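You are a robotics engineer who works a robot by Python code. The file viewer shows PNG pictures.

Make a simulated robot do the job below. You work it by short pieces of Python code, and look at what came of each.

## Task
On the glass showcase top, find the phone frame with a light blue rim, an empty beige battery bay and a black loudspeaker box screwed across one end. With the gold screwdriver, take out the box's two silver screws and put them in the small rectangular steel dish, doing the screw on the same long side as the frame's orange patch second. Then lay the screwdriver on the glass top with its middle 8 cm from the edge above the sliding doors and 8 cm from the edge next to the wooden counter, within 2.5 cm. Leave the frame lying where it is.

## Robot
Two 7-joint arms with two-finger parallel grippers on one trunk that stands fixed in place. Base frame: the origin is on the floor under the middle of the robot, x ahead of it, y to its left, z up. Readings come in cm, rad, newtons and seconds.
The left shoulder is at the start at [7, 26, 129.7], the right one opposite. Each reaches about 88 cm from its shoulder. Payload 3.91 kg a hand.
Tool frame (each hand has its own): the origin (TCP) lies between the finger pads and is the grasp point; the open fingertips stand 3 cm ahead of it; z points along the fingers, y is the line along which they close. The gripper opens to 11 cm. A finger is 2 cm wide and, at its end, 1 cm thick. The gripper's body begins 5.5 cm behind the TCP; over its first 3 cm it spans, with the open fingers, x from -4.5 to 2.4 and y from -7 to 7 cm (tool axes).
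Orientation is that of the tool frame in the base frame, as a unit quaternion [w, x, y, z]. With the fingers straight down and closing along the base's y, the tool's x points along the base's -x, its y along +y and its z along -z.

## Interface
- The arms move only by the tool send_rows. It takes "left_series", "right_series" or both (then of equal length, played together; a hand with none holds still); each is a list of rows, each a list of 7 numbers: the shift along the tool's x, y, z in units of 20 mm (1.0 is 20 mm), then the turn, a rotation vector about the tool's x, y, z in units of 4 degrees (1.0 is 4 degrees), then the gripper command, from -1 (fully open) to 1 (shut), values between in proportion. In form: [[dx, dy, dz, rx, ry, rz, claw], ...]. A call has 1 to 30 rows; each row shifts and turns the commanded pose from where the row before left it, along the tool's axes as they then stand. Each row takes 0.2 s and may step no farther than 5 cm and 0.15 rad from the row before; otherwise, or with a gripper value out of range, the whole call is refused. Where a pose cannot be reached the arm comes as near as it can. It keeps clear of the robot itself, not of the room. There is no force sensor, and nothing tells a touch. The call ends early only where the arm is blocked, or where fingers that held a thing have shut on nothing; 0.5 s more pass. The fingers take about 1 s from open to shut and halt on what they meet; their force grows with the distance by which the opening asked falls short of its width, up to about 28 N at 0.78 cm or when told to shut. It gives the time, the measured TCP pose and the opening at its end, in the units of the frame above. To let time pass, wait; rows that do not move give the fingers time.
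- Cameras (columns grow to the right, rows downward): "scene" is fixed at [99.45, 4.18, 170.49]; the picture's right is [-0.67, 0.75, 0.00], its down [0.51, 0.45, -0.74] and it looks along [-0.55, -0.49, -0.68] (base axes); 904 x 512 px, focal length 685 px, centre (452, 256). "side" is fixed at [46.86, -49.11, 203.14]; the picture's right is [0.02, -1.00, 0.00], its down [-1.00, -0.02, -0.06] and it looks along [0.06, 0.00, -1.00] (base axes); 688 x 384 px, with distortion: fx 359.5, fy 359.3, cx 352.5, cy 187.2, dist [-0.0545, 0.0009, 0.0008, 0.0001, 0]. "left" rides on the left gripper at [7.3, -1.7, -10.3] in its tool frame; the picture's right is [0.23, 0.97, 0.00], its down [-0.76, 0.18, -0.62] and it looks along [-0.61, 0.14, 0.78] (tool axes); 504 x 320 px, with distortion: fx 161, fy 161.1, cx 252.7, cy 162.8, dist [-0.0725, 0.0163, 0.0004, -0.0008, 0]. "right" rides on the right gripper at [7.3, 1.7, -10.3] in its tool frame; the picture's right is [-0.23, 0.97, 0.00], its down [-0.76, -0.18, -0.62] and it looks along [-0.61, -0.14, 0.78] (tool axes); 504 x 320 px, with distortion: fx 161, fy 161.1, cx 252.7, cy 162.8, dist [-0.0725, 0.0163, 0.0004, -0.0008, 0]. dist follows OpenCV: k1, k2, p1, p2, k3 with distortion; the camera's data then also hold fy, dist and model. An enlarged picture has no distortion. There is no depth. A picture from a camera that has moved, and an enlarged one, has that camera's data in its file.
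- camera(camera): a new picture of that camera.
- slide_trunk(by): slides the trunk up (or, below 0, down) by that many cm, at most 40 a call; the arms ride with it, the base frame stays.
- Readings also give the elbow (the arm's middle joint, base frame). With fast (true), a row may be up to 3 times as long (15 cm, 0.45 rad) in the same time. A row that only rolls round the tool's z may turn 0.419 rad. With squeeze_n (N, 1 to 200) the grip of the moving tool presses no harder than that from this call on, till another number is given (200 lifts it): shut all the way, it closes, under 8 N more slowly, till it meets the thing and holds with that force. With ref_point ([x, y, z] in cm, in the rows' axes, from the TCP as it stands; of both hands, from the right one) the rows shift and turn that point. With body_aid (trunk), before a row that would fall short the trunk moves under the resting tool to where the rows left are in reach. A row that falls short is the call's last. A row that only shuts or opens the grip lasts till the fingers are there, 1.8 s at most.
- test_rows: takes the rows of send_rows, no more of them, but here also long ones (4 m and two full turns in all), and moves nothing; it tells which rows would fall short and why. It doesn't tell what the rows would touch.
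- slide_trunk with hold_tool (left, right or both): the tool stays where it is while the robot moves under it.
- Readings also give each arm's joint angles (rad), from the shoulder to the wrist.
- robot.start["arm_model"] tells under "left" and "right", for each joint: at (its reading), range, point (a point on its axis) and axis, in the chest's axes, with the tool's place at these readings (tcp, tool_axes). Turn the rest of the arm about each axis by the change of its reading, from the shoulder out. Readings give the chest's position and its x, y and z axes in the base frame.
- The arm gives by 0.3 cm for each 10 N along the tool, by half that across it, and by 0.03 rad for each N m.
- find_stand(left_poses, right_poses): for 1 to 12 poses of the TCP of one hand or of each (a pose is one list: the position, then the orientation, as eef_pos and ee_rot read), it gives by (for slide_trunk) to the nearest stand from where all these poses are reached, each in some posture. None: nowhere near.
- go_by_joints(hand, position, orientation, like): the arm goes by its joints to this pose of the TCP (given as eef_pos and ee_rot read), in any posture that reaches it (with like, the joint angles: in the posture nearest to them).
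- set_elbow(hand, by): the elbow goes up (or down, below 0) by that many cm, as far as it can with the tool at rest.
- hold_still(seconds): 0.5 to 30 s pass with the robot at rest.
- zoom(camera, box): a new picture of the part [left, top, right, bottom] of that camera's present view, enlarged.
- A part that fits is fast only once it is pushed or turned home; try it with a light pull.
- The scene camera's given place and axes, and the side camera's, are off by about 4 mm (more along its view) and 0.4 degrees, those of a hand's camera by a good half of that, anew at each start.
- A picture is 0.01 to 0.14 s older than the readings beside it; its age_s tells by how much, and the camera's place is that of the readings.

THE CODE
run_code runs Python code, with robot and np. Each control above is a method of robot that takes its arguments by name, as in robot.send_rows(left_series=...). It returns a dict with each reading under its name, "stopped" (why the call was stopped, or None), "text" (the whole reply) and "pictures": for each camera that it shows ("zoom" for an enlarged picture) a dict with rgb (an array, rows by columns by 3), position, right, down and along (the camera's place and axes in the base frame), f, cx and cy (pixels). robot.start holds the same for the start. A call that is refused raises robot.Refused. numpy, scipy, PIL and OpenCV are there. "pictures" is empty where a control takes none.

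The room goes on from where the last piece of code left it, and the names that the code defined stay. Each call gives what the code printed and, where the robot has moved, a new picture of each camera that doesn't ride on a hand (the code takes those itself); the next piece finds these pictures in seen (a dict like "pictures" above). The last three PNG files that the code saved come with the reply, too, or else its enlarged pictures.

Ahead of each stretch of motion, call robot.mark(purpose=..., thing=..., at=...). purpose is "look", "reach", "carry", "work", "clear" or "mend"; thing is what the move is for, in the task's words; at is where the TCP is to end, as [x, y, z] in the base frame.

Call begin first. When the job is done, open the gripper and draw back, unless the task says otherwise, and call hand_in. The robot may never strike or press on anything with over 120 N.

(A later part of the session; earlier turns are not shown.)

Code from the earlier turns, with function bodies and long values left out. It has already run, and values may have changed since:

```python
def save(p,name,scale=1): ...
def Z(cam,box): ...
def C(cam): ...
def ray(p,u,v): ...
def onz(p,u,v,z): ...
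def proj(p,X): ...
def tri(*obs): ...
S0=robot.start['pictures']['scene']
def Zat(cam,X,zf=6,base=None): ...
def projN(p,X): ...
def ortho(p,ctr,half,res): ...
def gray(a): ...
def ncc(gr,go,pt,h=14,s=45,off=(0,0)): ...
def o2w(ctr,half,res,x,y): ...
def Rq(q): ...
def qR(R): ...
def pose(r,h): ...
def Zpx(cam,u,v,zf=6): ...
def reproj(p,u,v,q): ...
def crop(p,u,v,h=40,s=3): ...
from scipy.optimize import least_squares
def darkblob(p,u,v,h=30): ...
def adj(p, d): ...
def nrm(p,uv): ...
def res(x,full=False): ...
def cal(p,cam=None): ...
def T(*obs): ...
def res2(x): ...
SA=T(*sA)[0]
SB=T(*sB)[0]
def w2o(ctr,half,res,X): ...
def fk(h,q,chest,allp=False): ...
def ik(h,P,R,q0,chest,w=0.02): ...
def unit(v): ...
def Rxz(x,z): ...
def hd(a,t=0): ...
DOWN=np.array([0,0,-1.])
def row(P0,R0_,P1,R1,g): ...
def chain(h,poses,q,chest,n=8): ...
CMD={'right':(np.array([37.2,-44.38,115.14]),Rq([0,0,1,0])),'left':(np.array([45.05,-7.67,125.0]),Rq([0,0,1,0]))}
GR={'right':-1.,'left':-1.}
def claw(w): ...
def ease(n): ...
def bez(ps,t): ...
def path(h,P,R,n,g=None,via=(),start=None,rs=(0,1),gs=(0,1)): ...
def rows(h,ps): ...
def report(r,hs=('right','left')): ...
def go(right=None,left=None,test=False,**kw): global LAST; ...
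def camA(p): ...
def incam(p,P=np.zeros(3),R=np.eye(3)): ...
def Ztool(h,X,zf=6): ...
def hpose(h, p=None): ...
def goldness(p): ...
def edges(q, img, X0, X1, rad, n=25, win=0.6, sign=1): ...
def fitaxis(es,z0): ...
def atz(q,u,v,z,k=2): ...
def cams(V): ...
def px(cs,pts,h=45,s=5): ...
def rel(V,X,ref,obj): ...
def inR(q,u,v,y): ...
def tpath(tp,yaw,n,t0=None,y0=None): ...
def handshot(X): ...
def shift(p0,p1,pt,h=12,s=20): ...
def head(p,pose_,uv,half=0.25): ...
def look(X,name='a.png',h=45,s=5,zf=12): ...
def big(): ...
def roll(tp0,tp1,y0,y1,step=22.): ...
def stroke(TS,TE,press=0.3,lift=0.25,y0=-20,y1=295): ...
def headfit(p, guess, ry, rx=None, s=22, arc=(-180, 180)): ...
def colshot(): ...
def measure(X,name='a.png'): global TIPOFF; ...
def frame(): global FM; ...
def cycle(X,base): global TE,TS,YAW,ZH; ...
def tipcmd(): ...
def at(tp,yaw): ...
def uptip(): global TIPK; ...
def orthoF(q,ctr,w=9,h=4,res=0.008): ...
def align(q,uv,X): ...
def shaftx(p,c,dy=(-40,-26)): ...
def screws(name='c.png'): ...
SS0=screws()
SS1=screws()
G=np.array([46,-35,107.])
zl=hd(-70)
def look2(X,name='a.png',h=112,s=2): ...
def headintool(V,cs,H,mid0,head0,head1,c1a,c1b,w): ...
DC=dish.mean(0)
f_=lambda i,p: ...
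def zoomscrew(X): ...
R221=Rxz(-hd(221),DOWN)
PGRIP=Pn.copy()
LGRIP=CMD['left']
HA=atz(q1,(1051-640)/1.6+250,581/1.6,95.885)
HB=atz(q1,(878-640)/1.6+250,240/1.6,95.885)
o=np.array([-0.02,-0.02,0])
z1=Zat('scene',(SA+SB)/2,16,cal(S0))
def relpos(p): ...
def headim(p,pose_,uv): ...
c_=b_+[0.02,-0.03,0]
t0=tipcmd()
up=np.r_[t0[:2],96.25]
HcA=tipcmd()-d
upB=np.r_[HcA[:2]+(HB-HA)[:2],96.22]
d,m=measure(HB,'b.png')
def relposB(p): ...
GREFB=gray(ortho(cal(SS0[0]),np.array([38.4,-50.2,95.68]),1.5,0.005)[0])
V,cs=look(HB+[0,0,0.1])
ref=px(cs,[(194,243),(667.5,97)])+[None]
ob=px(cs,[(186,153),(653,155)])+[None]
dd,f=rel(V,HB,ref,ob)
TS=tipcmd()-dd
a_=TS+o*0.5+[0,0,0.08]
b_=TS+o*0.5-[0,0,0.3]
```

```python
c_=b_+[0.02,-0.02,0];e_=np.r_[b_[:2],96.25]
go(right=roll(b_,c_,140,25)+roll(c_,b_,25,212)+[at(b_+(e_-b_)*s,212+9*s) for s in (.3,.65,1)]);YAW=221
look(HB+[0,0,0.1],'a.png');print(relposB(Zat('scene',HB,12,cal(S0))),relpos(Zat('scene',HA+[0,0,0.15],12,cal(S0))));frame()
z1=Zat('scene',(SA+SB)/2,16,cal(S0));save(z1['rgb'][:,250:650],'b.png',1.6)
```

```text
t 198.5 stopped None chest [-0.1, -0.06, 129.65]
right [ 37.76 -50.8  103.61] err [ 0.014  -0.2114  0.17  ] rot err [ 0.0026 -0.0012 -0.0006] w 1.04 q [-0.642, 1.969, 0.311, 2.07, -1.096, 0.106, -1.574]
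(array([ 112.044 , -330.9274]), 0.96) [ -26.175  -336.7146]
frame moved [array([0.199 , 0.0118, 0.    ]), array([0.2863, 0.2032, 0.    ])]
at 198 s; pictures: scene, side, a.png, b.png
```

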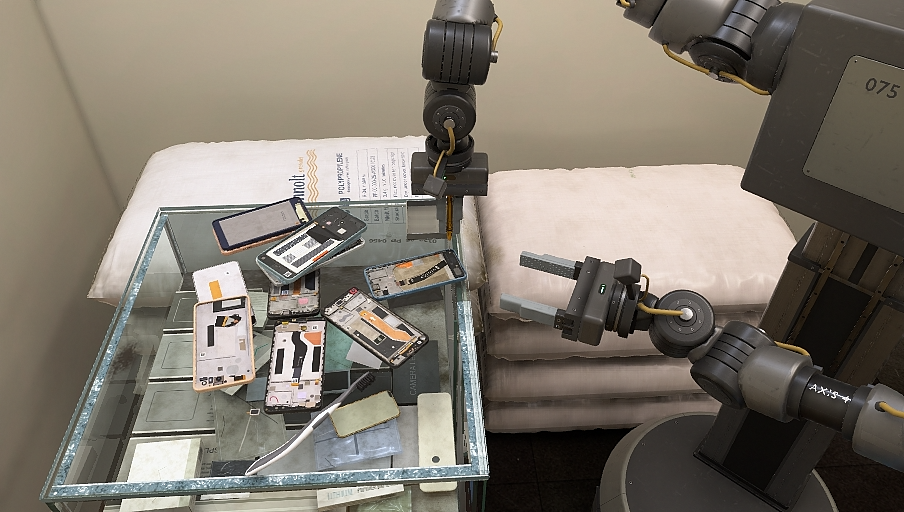

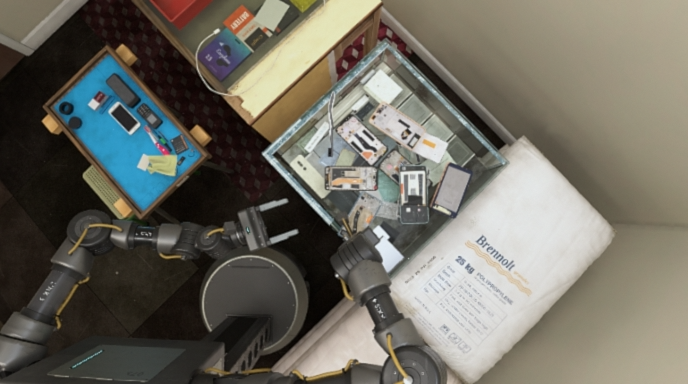

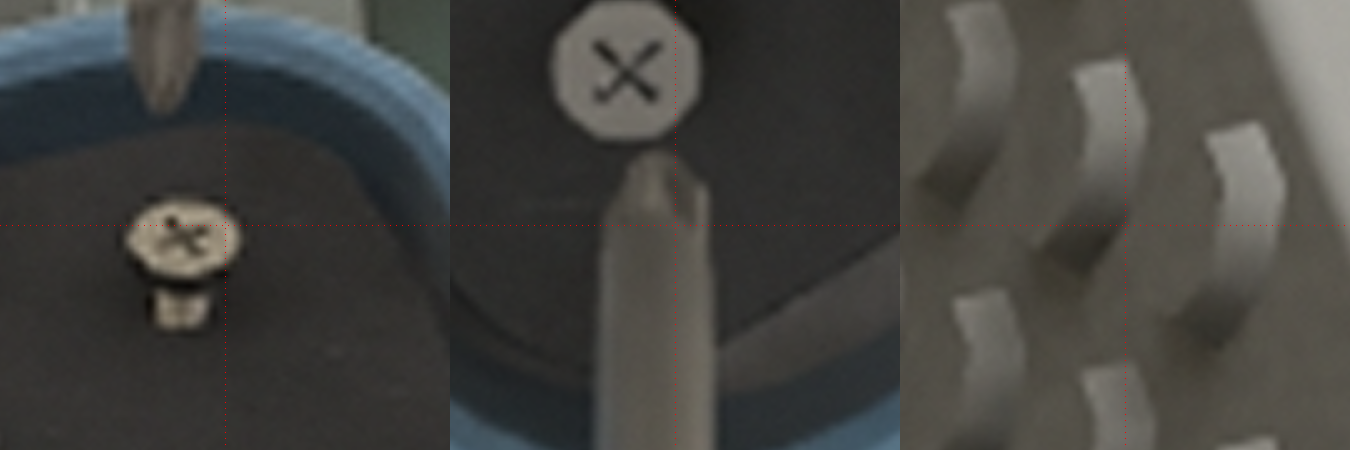

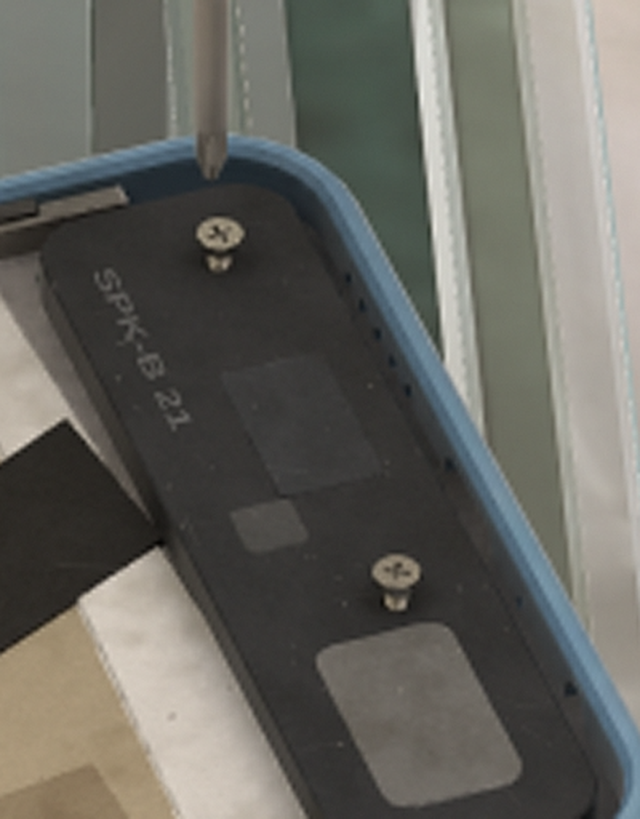

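```python
q1=cal(z1);HA=atz(q1,396/1.6+250,572/1.6,95.895);HB=atz(q1,220/1.6+250,233/1.6,95.895);print(HA,HB)
Pg=PGRIP+R221@[-0.1,0,-0.05];P=CMD['right'][0]
robot.mark(purpose='carry',thing='gold screwdriver',at=list(map(float,Pg)))
pr=path('right',Pg,R221,13,via=[P+[0,0,6],Pg+zl*5])
pl=path('left',*CMD['left'],11,claw(2.8))
pl+=path('left',*LGRIP,6,claw(2.2),start=pl[-1])
r=go(right=pr,left=pl)
a=Zat('scene',G+[0,0,1],6,S0);c=Ztool('left',[0,1,3],3);save(a,'a.png');save(c,'c.png',2)
```

```text
[ 39.4823 -47.7666  95.895 ] [ 37.8926 -50.651   95.895 ]
t 202.1 stopped None chest [-0.06, 0.08, 129.52]
right [ 45.83 -35.05 111.3 ] err [-0.0617 -0.0221  0.12  ] rot err [ 0.0026 -0.0012 -0.0025] w 1.04 q [-0.794, 2.416, 0.639, 2.084, -0.995, 0.314, -1.101]
left [ 45.22 -33.32 106.93] err [ 0.0087 -0.0677  0.0767] rot err [ 0.0043 -0.0013  0.0006] w 2.27 q [1.1, -0.223, -1.85, 1.374, 0.419, -0.356, -2.019]
at 202 s; pictures: scene, side, a.png, c.png
```

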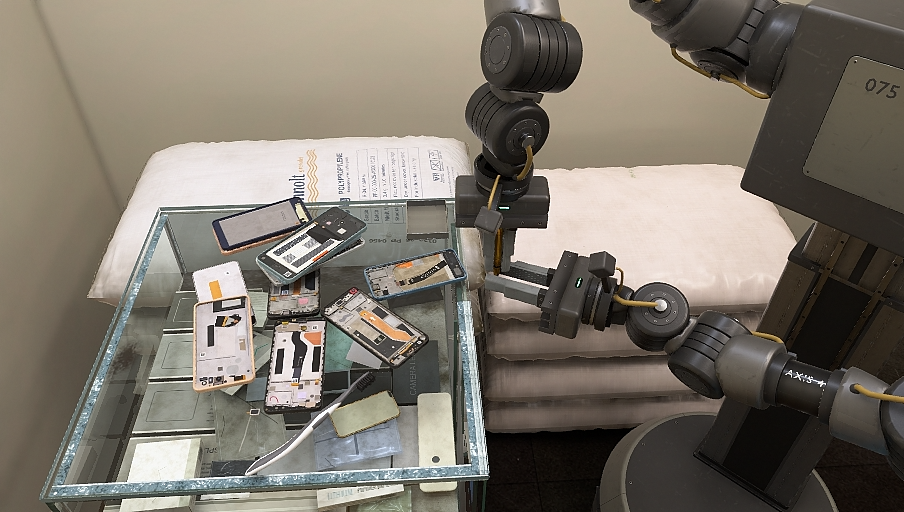

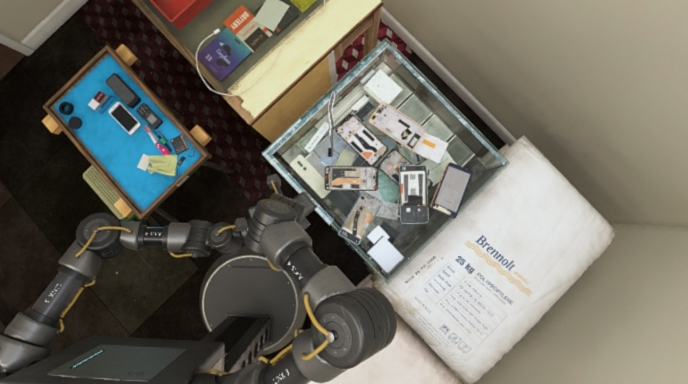

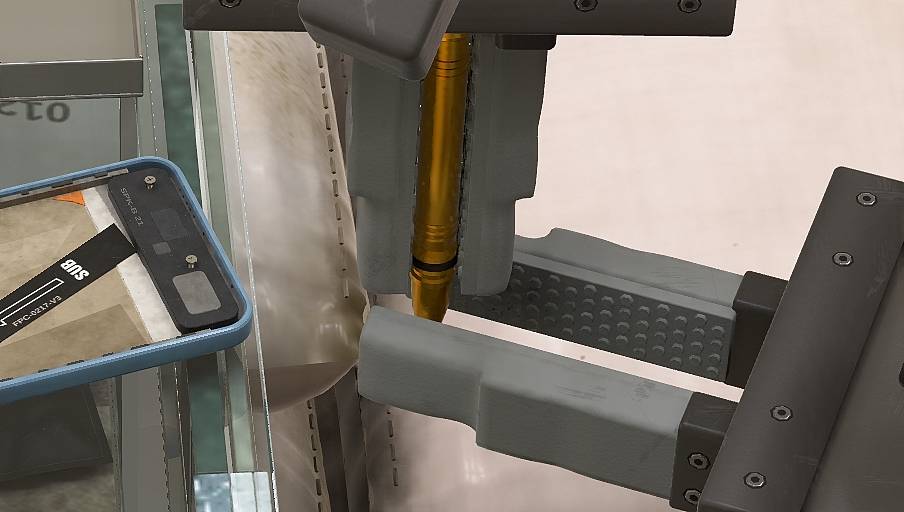

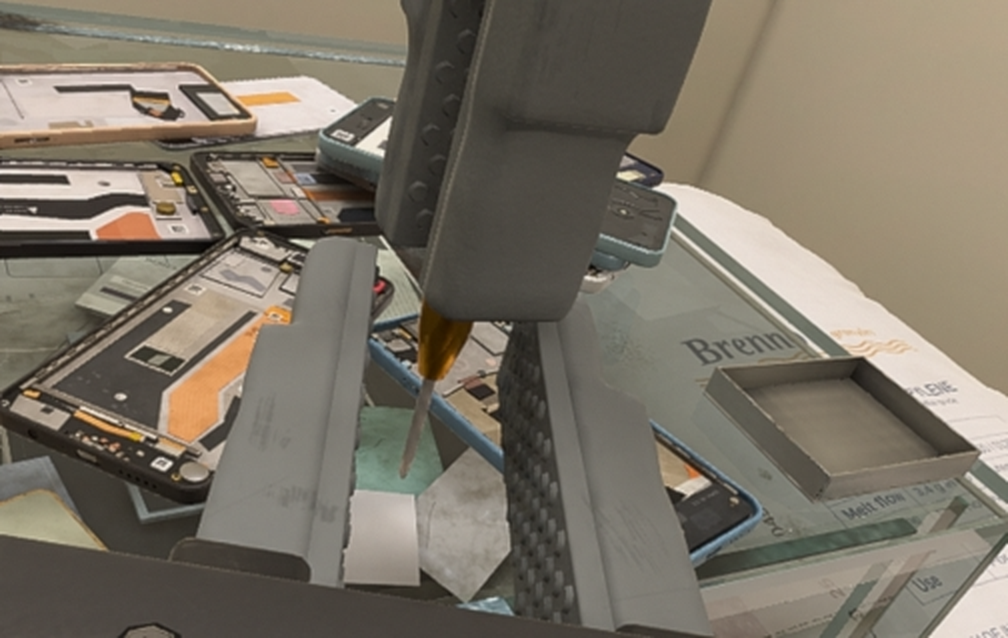

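```python
r=go(left=[(*LGRIP,1.)]);assert 0.6<r['left_grip_width']<0.95
P,R=CMD['right'];R292=Rxz(-hd(292),DOWN);Ph=np.r_[HA[:2]+[0.02,0.08],99.2]
robot.mark(purpose='reach',thing='first silver screw',at=[float(Ph[0]),float(Ph[1]),98.7])
g=claw(2.5)
pr=[(P,R,g)]+path('right',Ph,R292,21,claw(1.2),via=[P+hd(221)*8+[0,0,1],np.r_[Ph[:2],111]],start=(P,R,g),gs=(0.45,0.9),rs=(0.15,0.85))
r=go(right=pr)
V,cs=look2(HA)
```

```text
t 202.7 stopped None chest [-0.06, 0.09, 129.52]
left [ 45.19 -33.3  106.98] err [-0.0213 -0.0477  0.1267] rot err [ 0.0023 -0.0016  0.0049] w 0.65 q [1.1, -0.223, -1.85, 1.377, 0.419, -0.356, -2.019]
t 207.7 stopped None chest [-0.06, 0.08, 129.54]
right [ 39.55 -47.89  99.25] err [ 0.0477 -0.2034  0.05  ] rot err [-0.0033  0.0022  0.0031] w 1.14 q [-0.867, 2.096, 0.342, 2.051, -0.902, 0.044, -2.721]
at 208 s; pictures: scene, side, a.png
```

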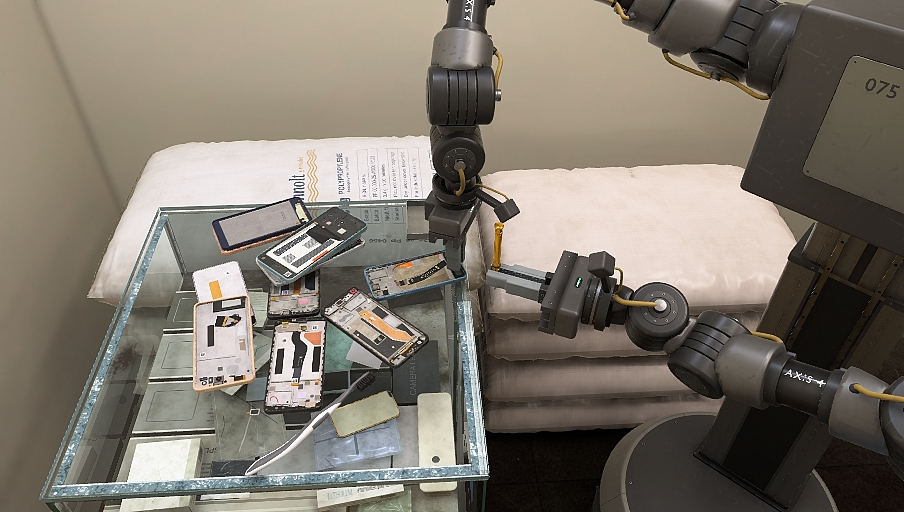

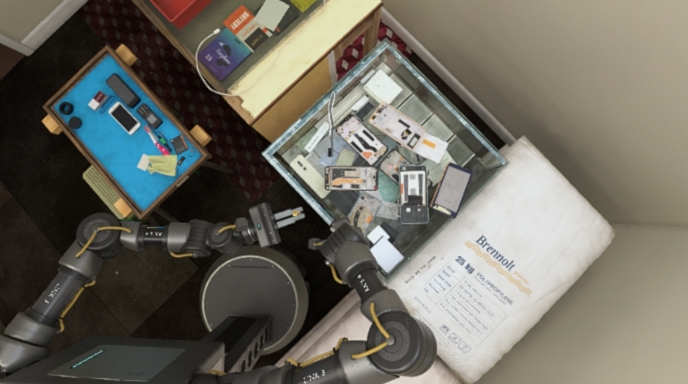

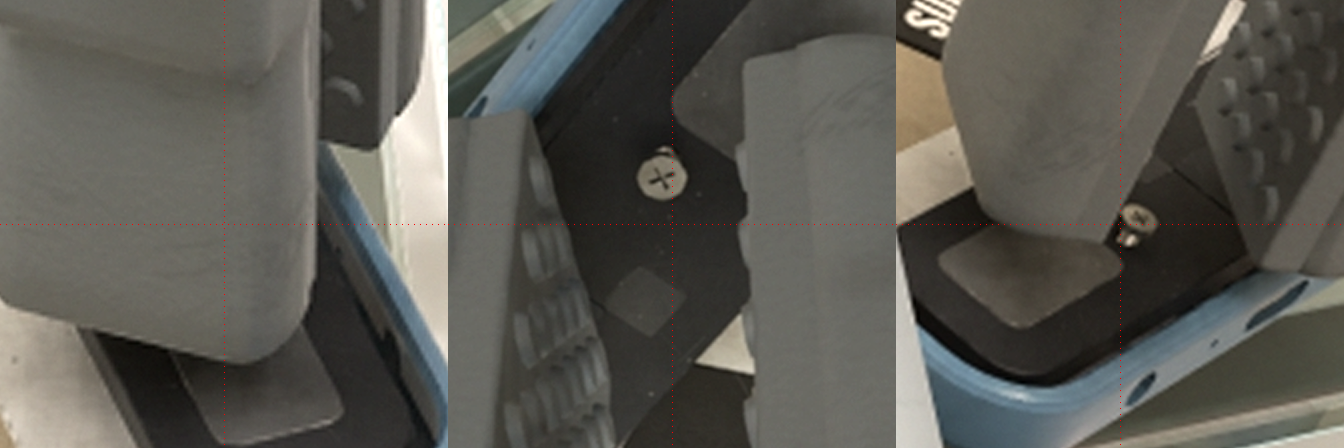

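```python
def hit(V,cs,H,w,head1,c1=None,l=None,s0=None):
    f_=lambda i,p:cs[i]+(np.array(p,float)-[448*i,0]+.5-224)/2
    q0,q1,q2=cal(V[0]),incam(V[1]),incam(V[2],*hpose('left',V[2]));R=CMD['right'][1]
    Km,Kp=np.array([0.948,-w/2-.09,2.983]),np.array([0.948,w/2+.09,2.983]);ec=np.array([0.82,-0.15])
    def f(X):
        r=[(proj(q1,X)+ec-f_(1,head1))*2]
        if s0 is not None: r.append(proj(q0,H+R@(Km-X))-f_(0,s0))
        if l is not None:
            for K,p in ((Kp,l[1]),(Km,l[2])): r.append(proj(q2,H+R@(K-X))-proj(q2,H)-(f_(2,p)-f_(2,l[0])))
        return np.concatenate(r)
    s=least_squares(f,[0,0,3.3]);print('head in tool',s.x,s.fun);return s.x
X=hit(V,cs,HA,1.14,(662,176),l=[(1139,217),(1104,242),(1257,266)],s0=(377,150))
assert abs(X[1])<0.3 and 3.1<X[2]<3.6
P,R=CMD['right'];Pn=P+R@[X[0],X[1],X[2]-2.82]
r=go(right=path('right',Pn,R,3,claw(0.8)))
V,cs=look2(HA)
```

```text
head in tool [ 0.1067 -0.0426  3.3989] [ 0.5441  0.7584 -0.7711 -1.4775 -2.41   -0.2673  0.6113 -0.2194]
t 208.7 stopped None chest [-0.07, 0.09, 129.54]
right [ 39.51 -47.81  98.85] err [ 0.0872 -0.2064  0.2289] rot err [-0.0033  0.0022  0.0031] w 0.9 q [-0.883, 2.096, 0.342, 2.051, -0.89, 0.033, -2.719]
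at 209 s; pictures: scene, side, a.png
```

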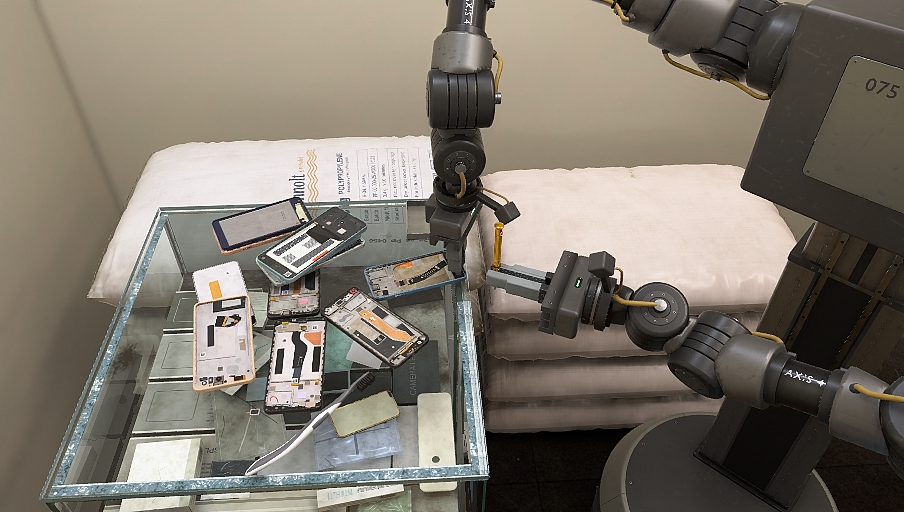

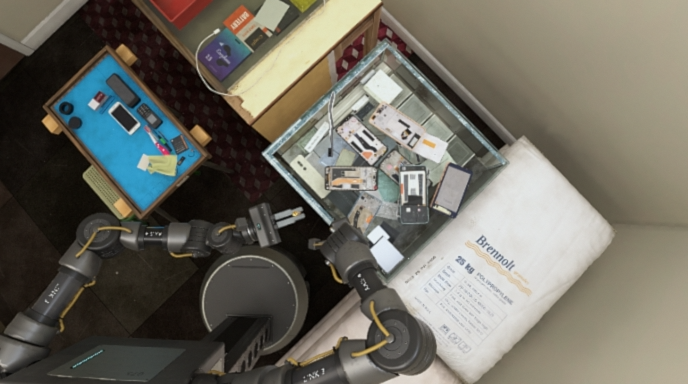

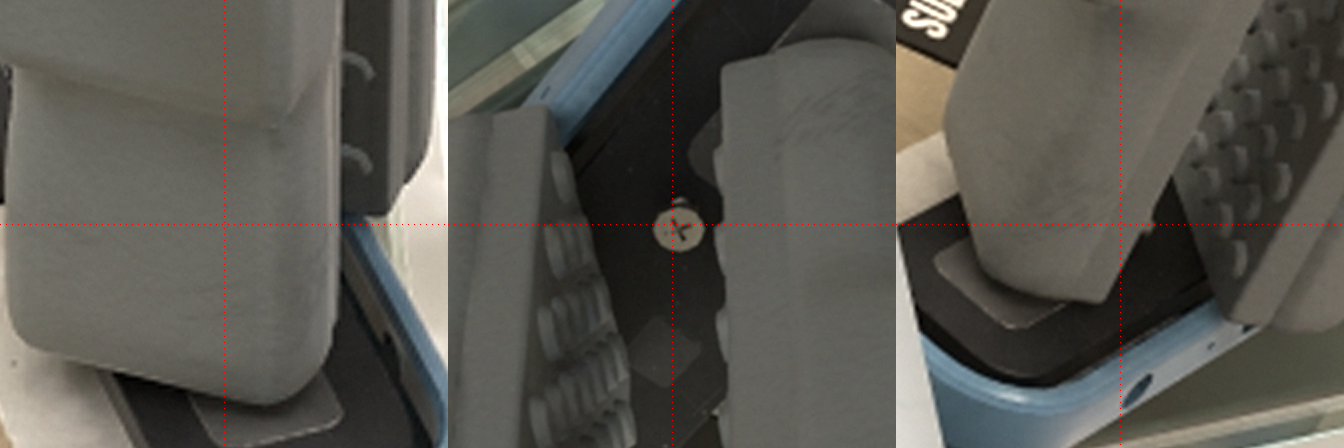

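```python
X=hit(V,cs,HA,0.82,(678,229),l=[(1135,218),(1103,303),(1225,321)],s0=(389,215));frame()
```

```text
head in tool [-0.0054  0.0327  2.9116] [ 0.6092  1.3429 -1.3602 -0.9934  0.127  -0.8636 -1.0089 -0.9929]
frame moved [array([0.227 , 0.0292, 0.    ]), array([0.3037, 0.204 , 0.    ])]
at 209 s; pictures: 804_zoom.png
```

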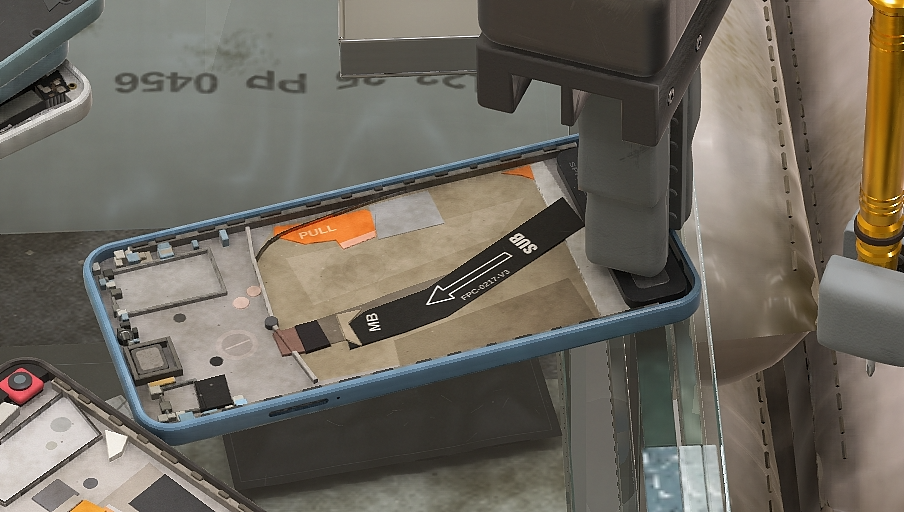

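```python
Vp=V;P,R=CMD['right'];Pn=P+R@[0,0.025,-0.06]
r=go(right=[(Pn,R,GR['right'])])
V,cs=look2(HA)
f_=lambda i,p:cs[i]+(np.array(p,float)-[448*i,0]+.5-224)/2
print('finger in scene',shift(Vp[0],V[0],f_(0,(370,120)),25),'head in hand cam',shift(Vp[1],V[1],f_(1,(678,229)),14));frame()
```

```text
t 209.0 stopped None chest [-0.06, 0.09, 129.54]
right [ 39.51 -47.81  98.85] err [ 0.064  -0.2158  0.1689] rot err [-0.0017  0.0011  0.0031] w 0.9 q [-0.883, 2.096, 0.342, 2.051, -0.89, 0.033, -2.719]
finger in scene [0.2391 0.2938 0.9972] head in hand cam [0.0362 0.0433 0.9982]
frame moved [array([0.2248, 0.0321, 0.    ]), array([0.3002, 0.206 , 0.    ])]
at 209 s; pictures: scene, side, a.png
```

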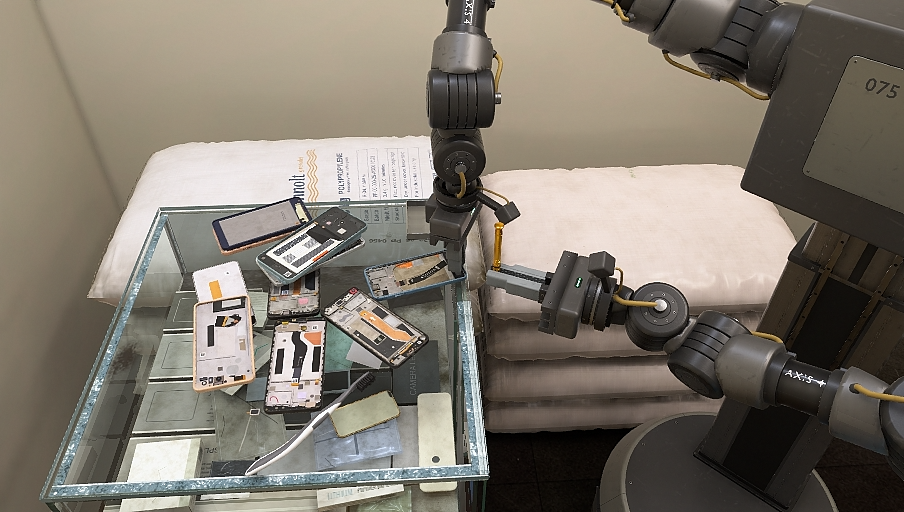

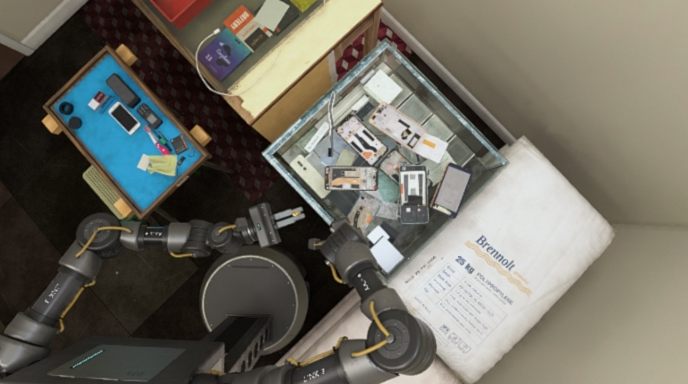

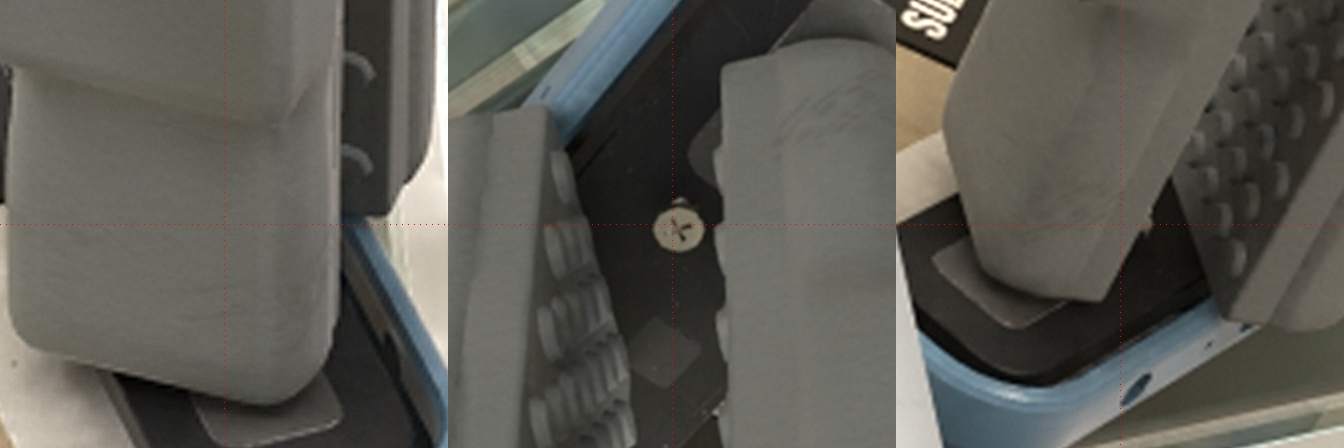

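```python
LAST=robot.hold_still(seconds=0.5);report(LAST,['right'])
V,cs=look2(HA)
print('finger in scene',shift(Vp[0],V[0],f_(0,(370,120)),25),'head in hand cam',shift(Vp[1],V[1],f_(1,(678,229)),14));frame()
```

```text
t 209.5 stopped None chest [-0.06, 0.09, 129.54]
right [ 39.5  -47.81  98.85] err [ 0.054  -0.2158  0.1689] rot err [-0.0017  0.0011  0.0031] w 0.9 q [-0.883, 2.096, 0.342, 2.051, -0.89, 0.033, -2.719]
finger in scene [ 0.5641 -0.2936  0.9927] head in hand cam [-0.0032  0.0907  0.9918]
frame moved [array([0.2225, 0.034 , 0.    ]), array([0.298 , 0.2069, 0.    ])]
at 210 s; pictures: scene, side, a.png
```

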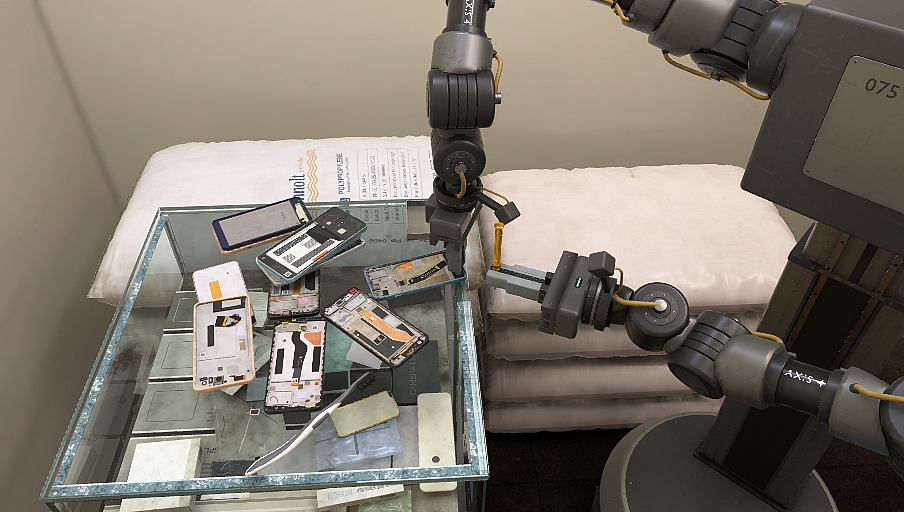

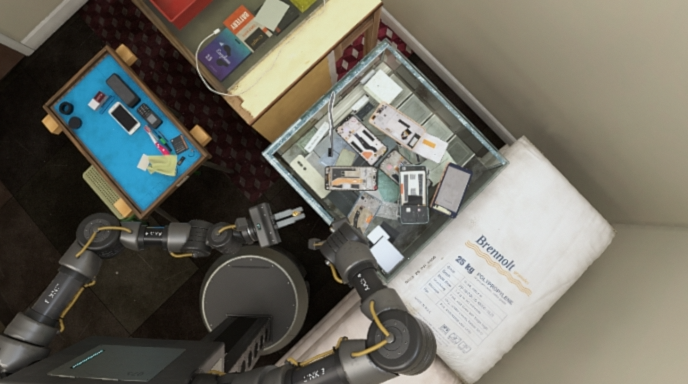

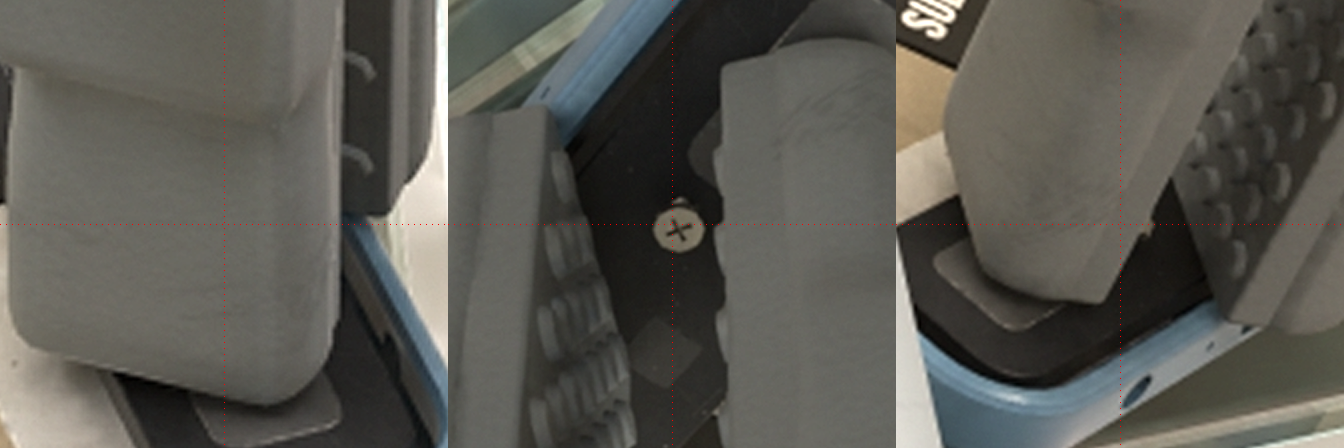

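```python
for k in range(3):
    P,R=CMD['right'];Pn=P+[0,0,0.04]
    r=go(right=[(Pn,R,GR['right'])]*2)
    V,cs=look2(HA);s=shift(Vp[0],V[0],f_(0,(370,120)),25);h_=shift(Vp[1],V[1],f_(1,(678,229)),14);print(s,h_)
    if h_[1]<-0.3 or s[1]<-1.2: break
frame()
```

```text
t 210.0 stopped None chest [-0.06, 0.09, 129.54]
right [ 39.5  -47.81  98.85] err [ 0.054  -0.2158  0.1289] rot err [-0.0017  0.0011  0.0031] w 0.9 q [-0.883, 2.096, 0.342, 2.051, -0.89, 0.033, -2.719]
[ 0.6677 -0.23    0.9942] [-0.0064  0.1134  0.9919]
t 210.5 stopped None chest [-0.06, 0.07, 129.53]
right [ 39.46 -47.85  98.75] err [ 0.014  -0.2558 -0.0111] rot err [-0.0017  0.0011  0.0031] w 0.9 q [-0.88, 2.096, 0.342, 2.051, -0.892, 0.035, -2.721]
[-1.5388 -3.9611  0.986 ] [-1.0789 -4.9276  0.9912]
frame moved [array([0.2203, 0.0351, 0.    ]), array([0.2961, 0.2083, 0.    ])]
at 211 s; pictures: scene, side, a.png
```

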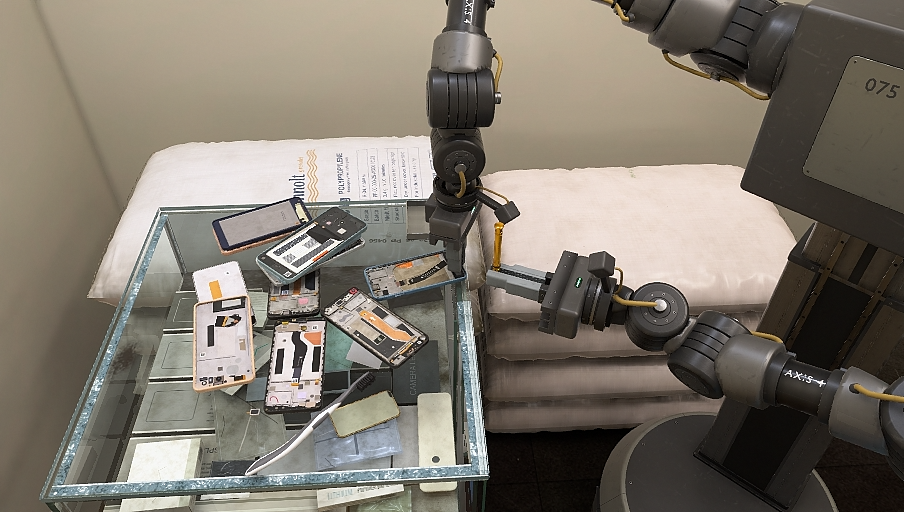

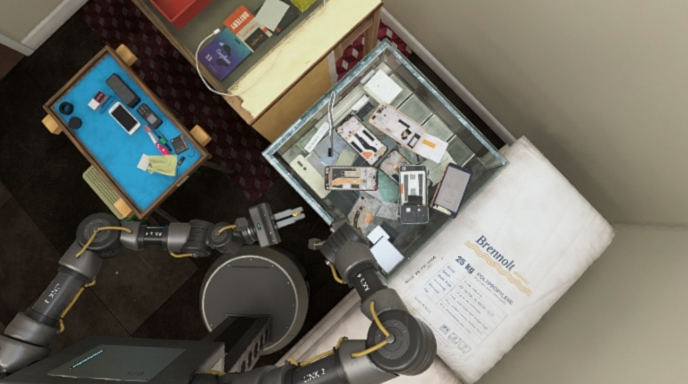

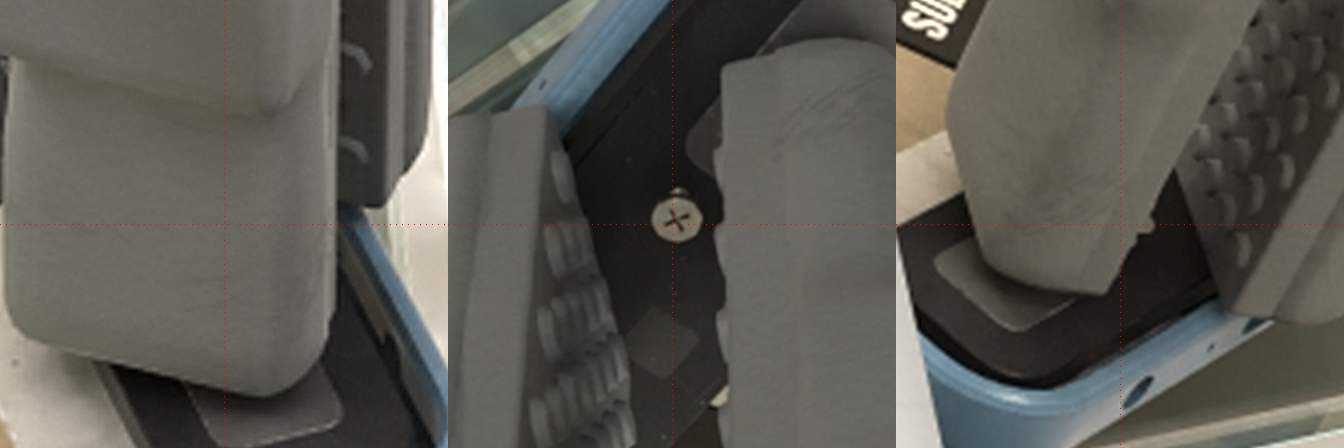

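```python
P,R=CMD['right'];Pn=P+R@[0,0.01,0.05]
r=go(right=[(P,R,claw(0.45)),(P,R,claw(0.45)),(Pn,R,claw(0.45)),(Pn,R,claw(0.45))])
V,cs=look2(HA);print(shift(Vp[1],V[1],f_(1,(665,355)),14),shift(Vp[1],V[1],f_(1,(672,229)),12));frame()
```

```text
t 211.9 stopped None chest [-0.07, 0.09, 129.54]
right [ 39.53 -47.91  98.71] err [ 0.0747 -0.3195 -0.0011] rot err [-0.0017  0.0011  0.0031] w 0.36 q [-0.885, 2.098, 0.342, 2.047, -0.89, 0.037, -2.721]
[ 13.7772 -11.8932   0.4701] [-1.6075 -2.4681  0.7456]
frame moved [array([0.2206, 0.0353, 0.    ]), array([0.2959, 0.2084, 0.    ])]
at 212 s; pictures: scene, side, a.png
```

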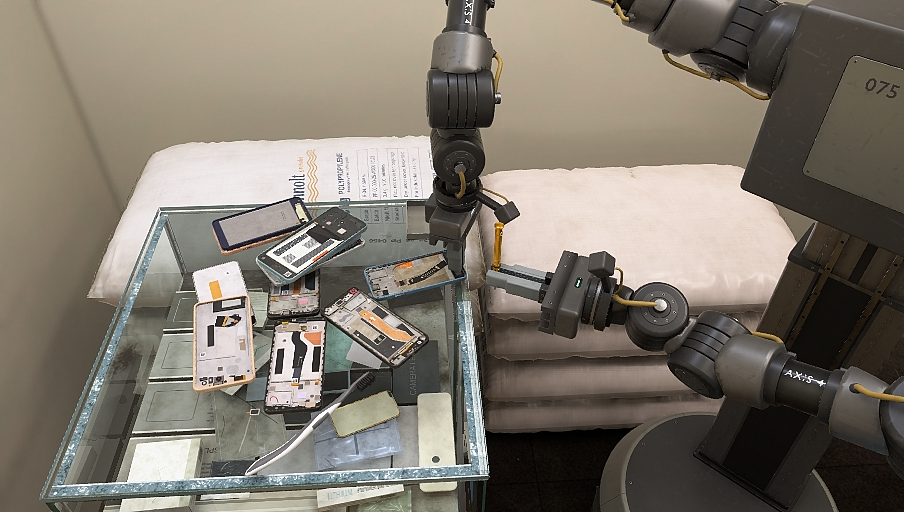

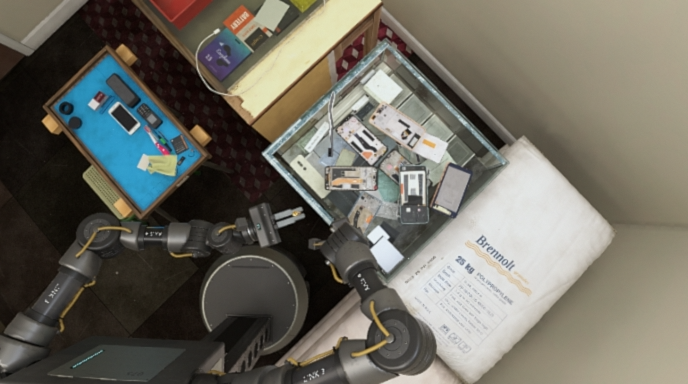

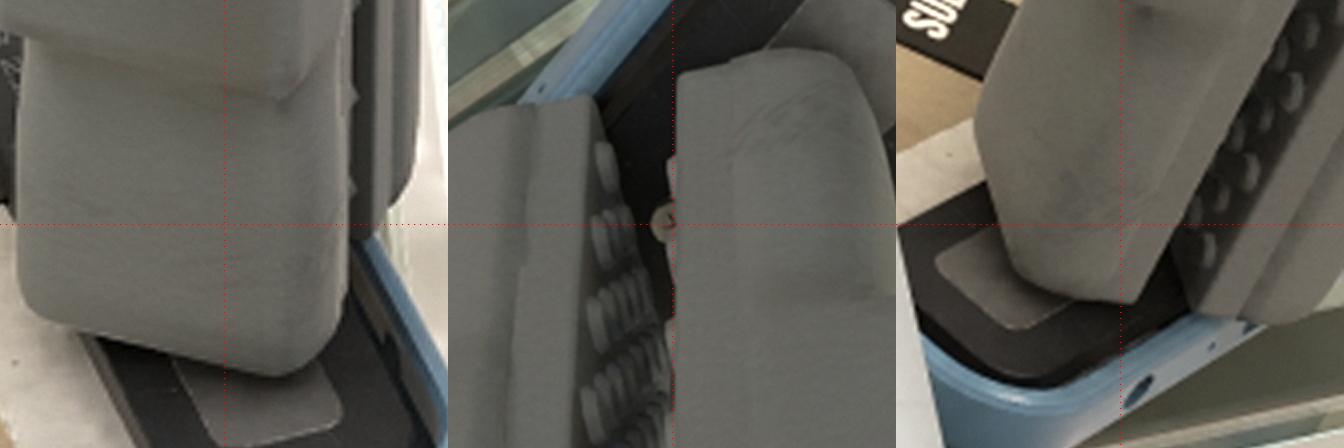

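```python
P,R=CMD['right'];PA=P.copy()
robot.mark(purpose='carry',thing='first silver screw',at=[float(DC[0]),float(DC[1]),98.5])
def Ry(y): return Rxz(-hd(y),DOWN)
ps=[(P+[0,0,z],Ry(292+y),1.) for z,y in ((0.005,.5),(0.01,1),(0.02,1.5),(0.04,2),(0.08,2.5),(0.16,3),(0.28,3),(0.4,3),(0.45,3))]
r=go(right=ps,squeeze_n=10)
V,cs=look2(HA);save(frame(),'b.png')
```

```text
t 214.1 stopped None chest [-0.06, 0.08, 129.54]
right [ 39.55 -47.84  99.04] err [ 0.0947 -0.2495 -0.1211] rot err [-0.0028 -0.0006  0.0012] w 0.19 q [-0.866, 2.1, 0.335, 2.058, -0.895, 0.035, -2.763]
frame moved [array([0.1815, 0.0701, 0.    ]), array([0.2584, 0.2439, 0.    ])]
at 214 s; pictures: scene, side, a.png, b.png
```

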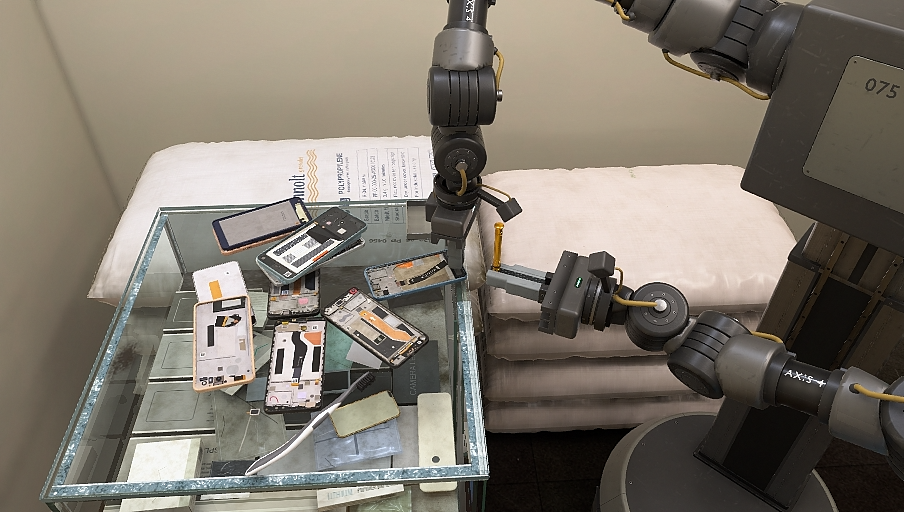

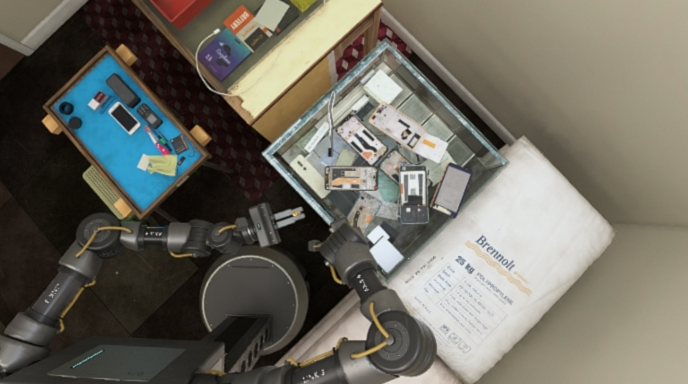

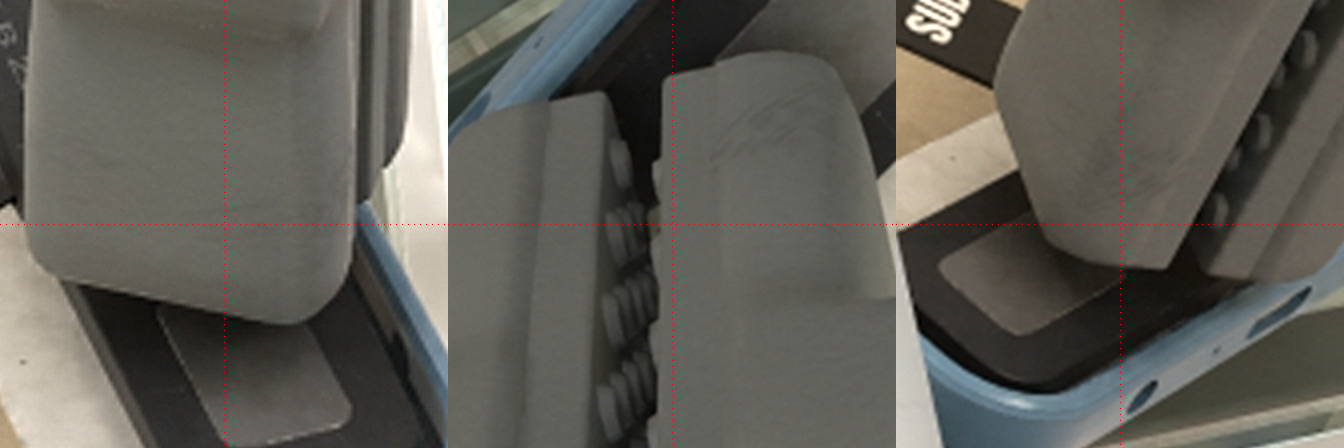

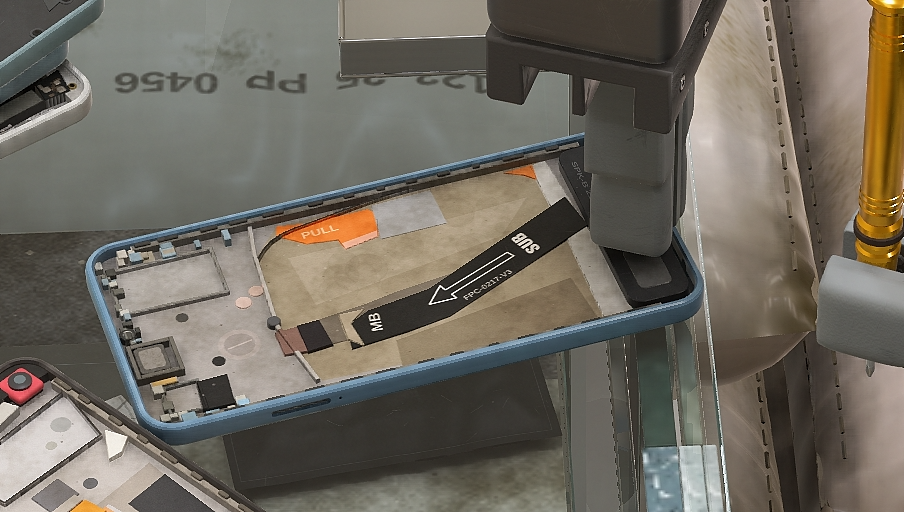

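```python
P,R=CMD['right'];Pd=np.r_[DC[:2]+[-0.6,-0.6],98.65]
r=go(right=path('right',Pd,Ry(259),14,via=[P+[0,0,4.2],Pd+[0,0,4.5]],rs=(0.1,0.9)))
V,cs=look2(Pd-[0,0,3.1]);z1=Zat('scene',(SA+SB)/2,16,cal(S0));save(z1['rgb'][:,250:650],'b.png',1.6);print(relposB(z1))
```

```text
t 217.3 stopped None chest [0.11, -0.04, 129.74]
right [ 33.45 -60.08  98.7 ] err [-0.0176 -0.165   0.05  ] rot err [-0.0046 -0.0038 -0.0006] w 0.19 q [-0.339, 1.731, -0.026, 1.869, -1.175, 0.035, -2.616]
(array([ 109.9073, -332.1385]), 0.95)
at 217 s; pictures: scene, side, a.png, b.png
```

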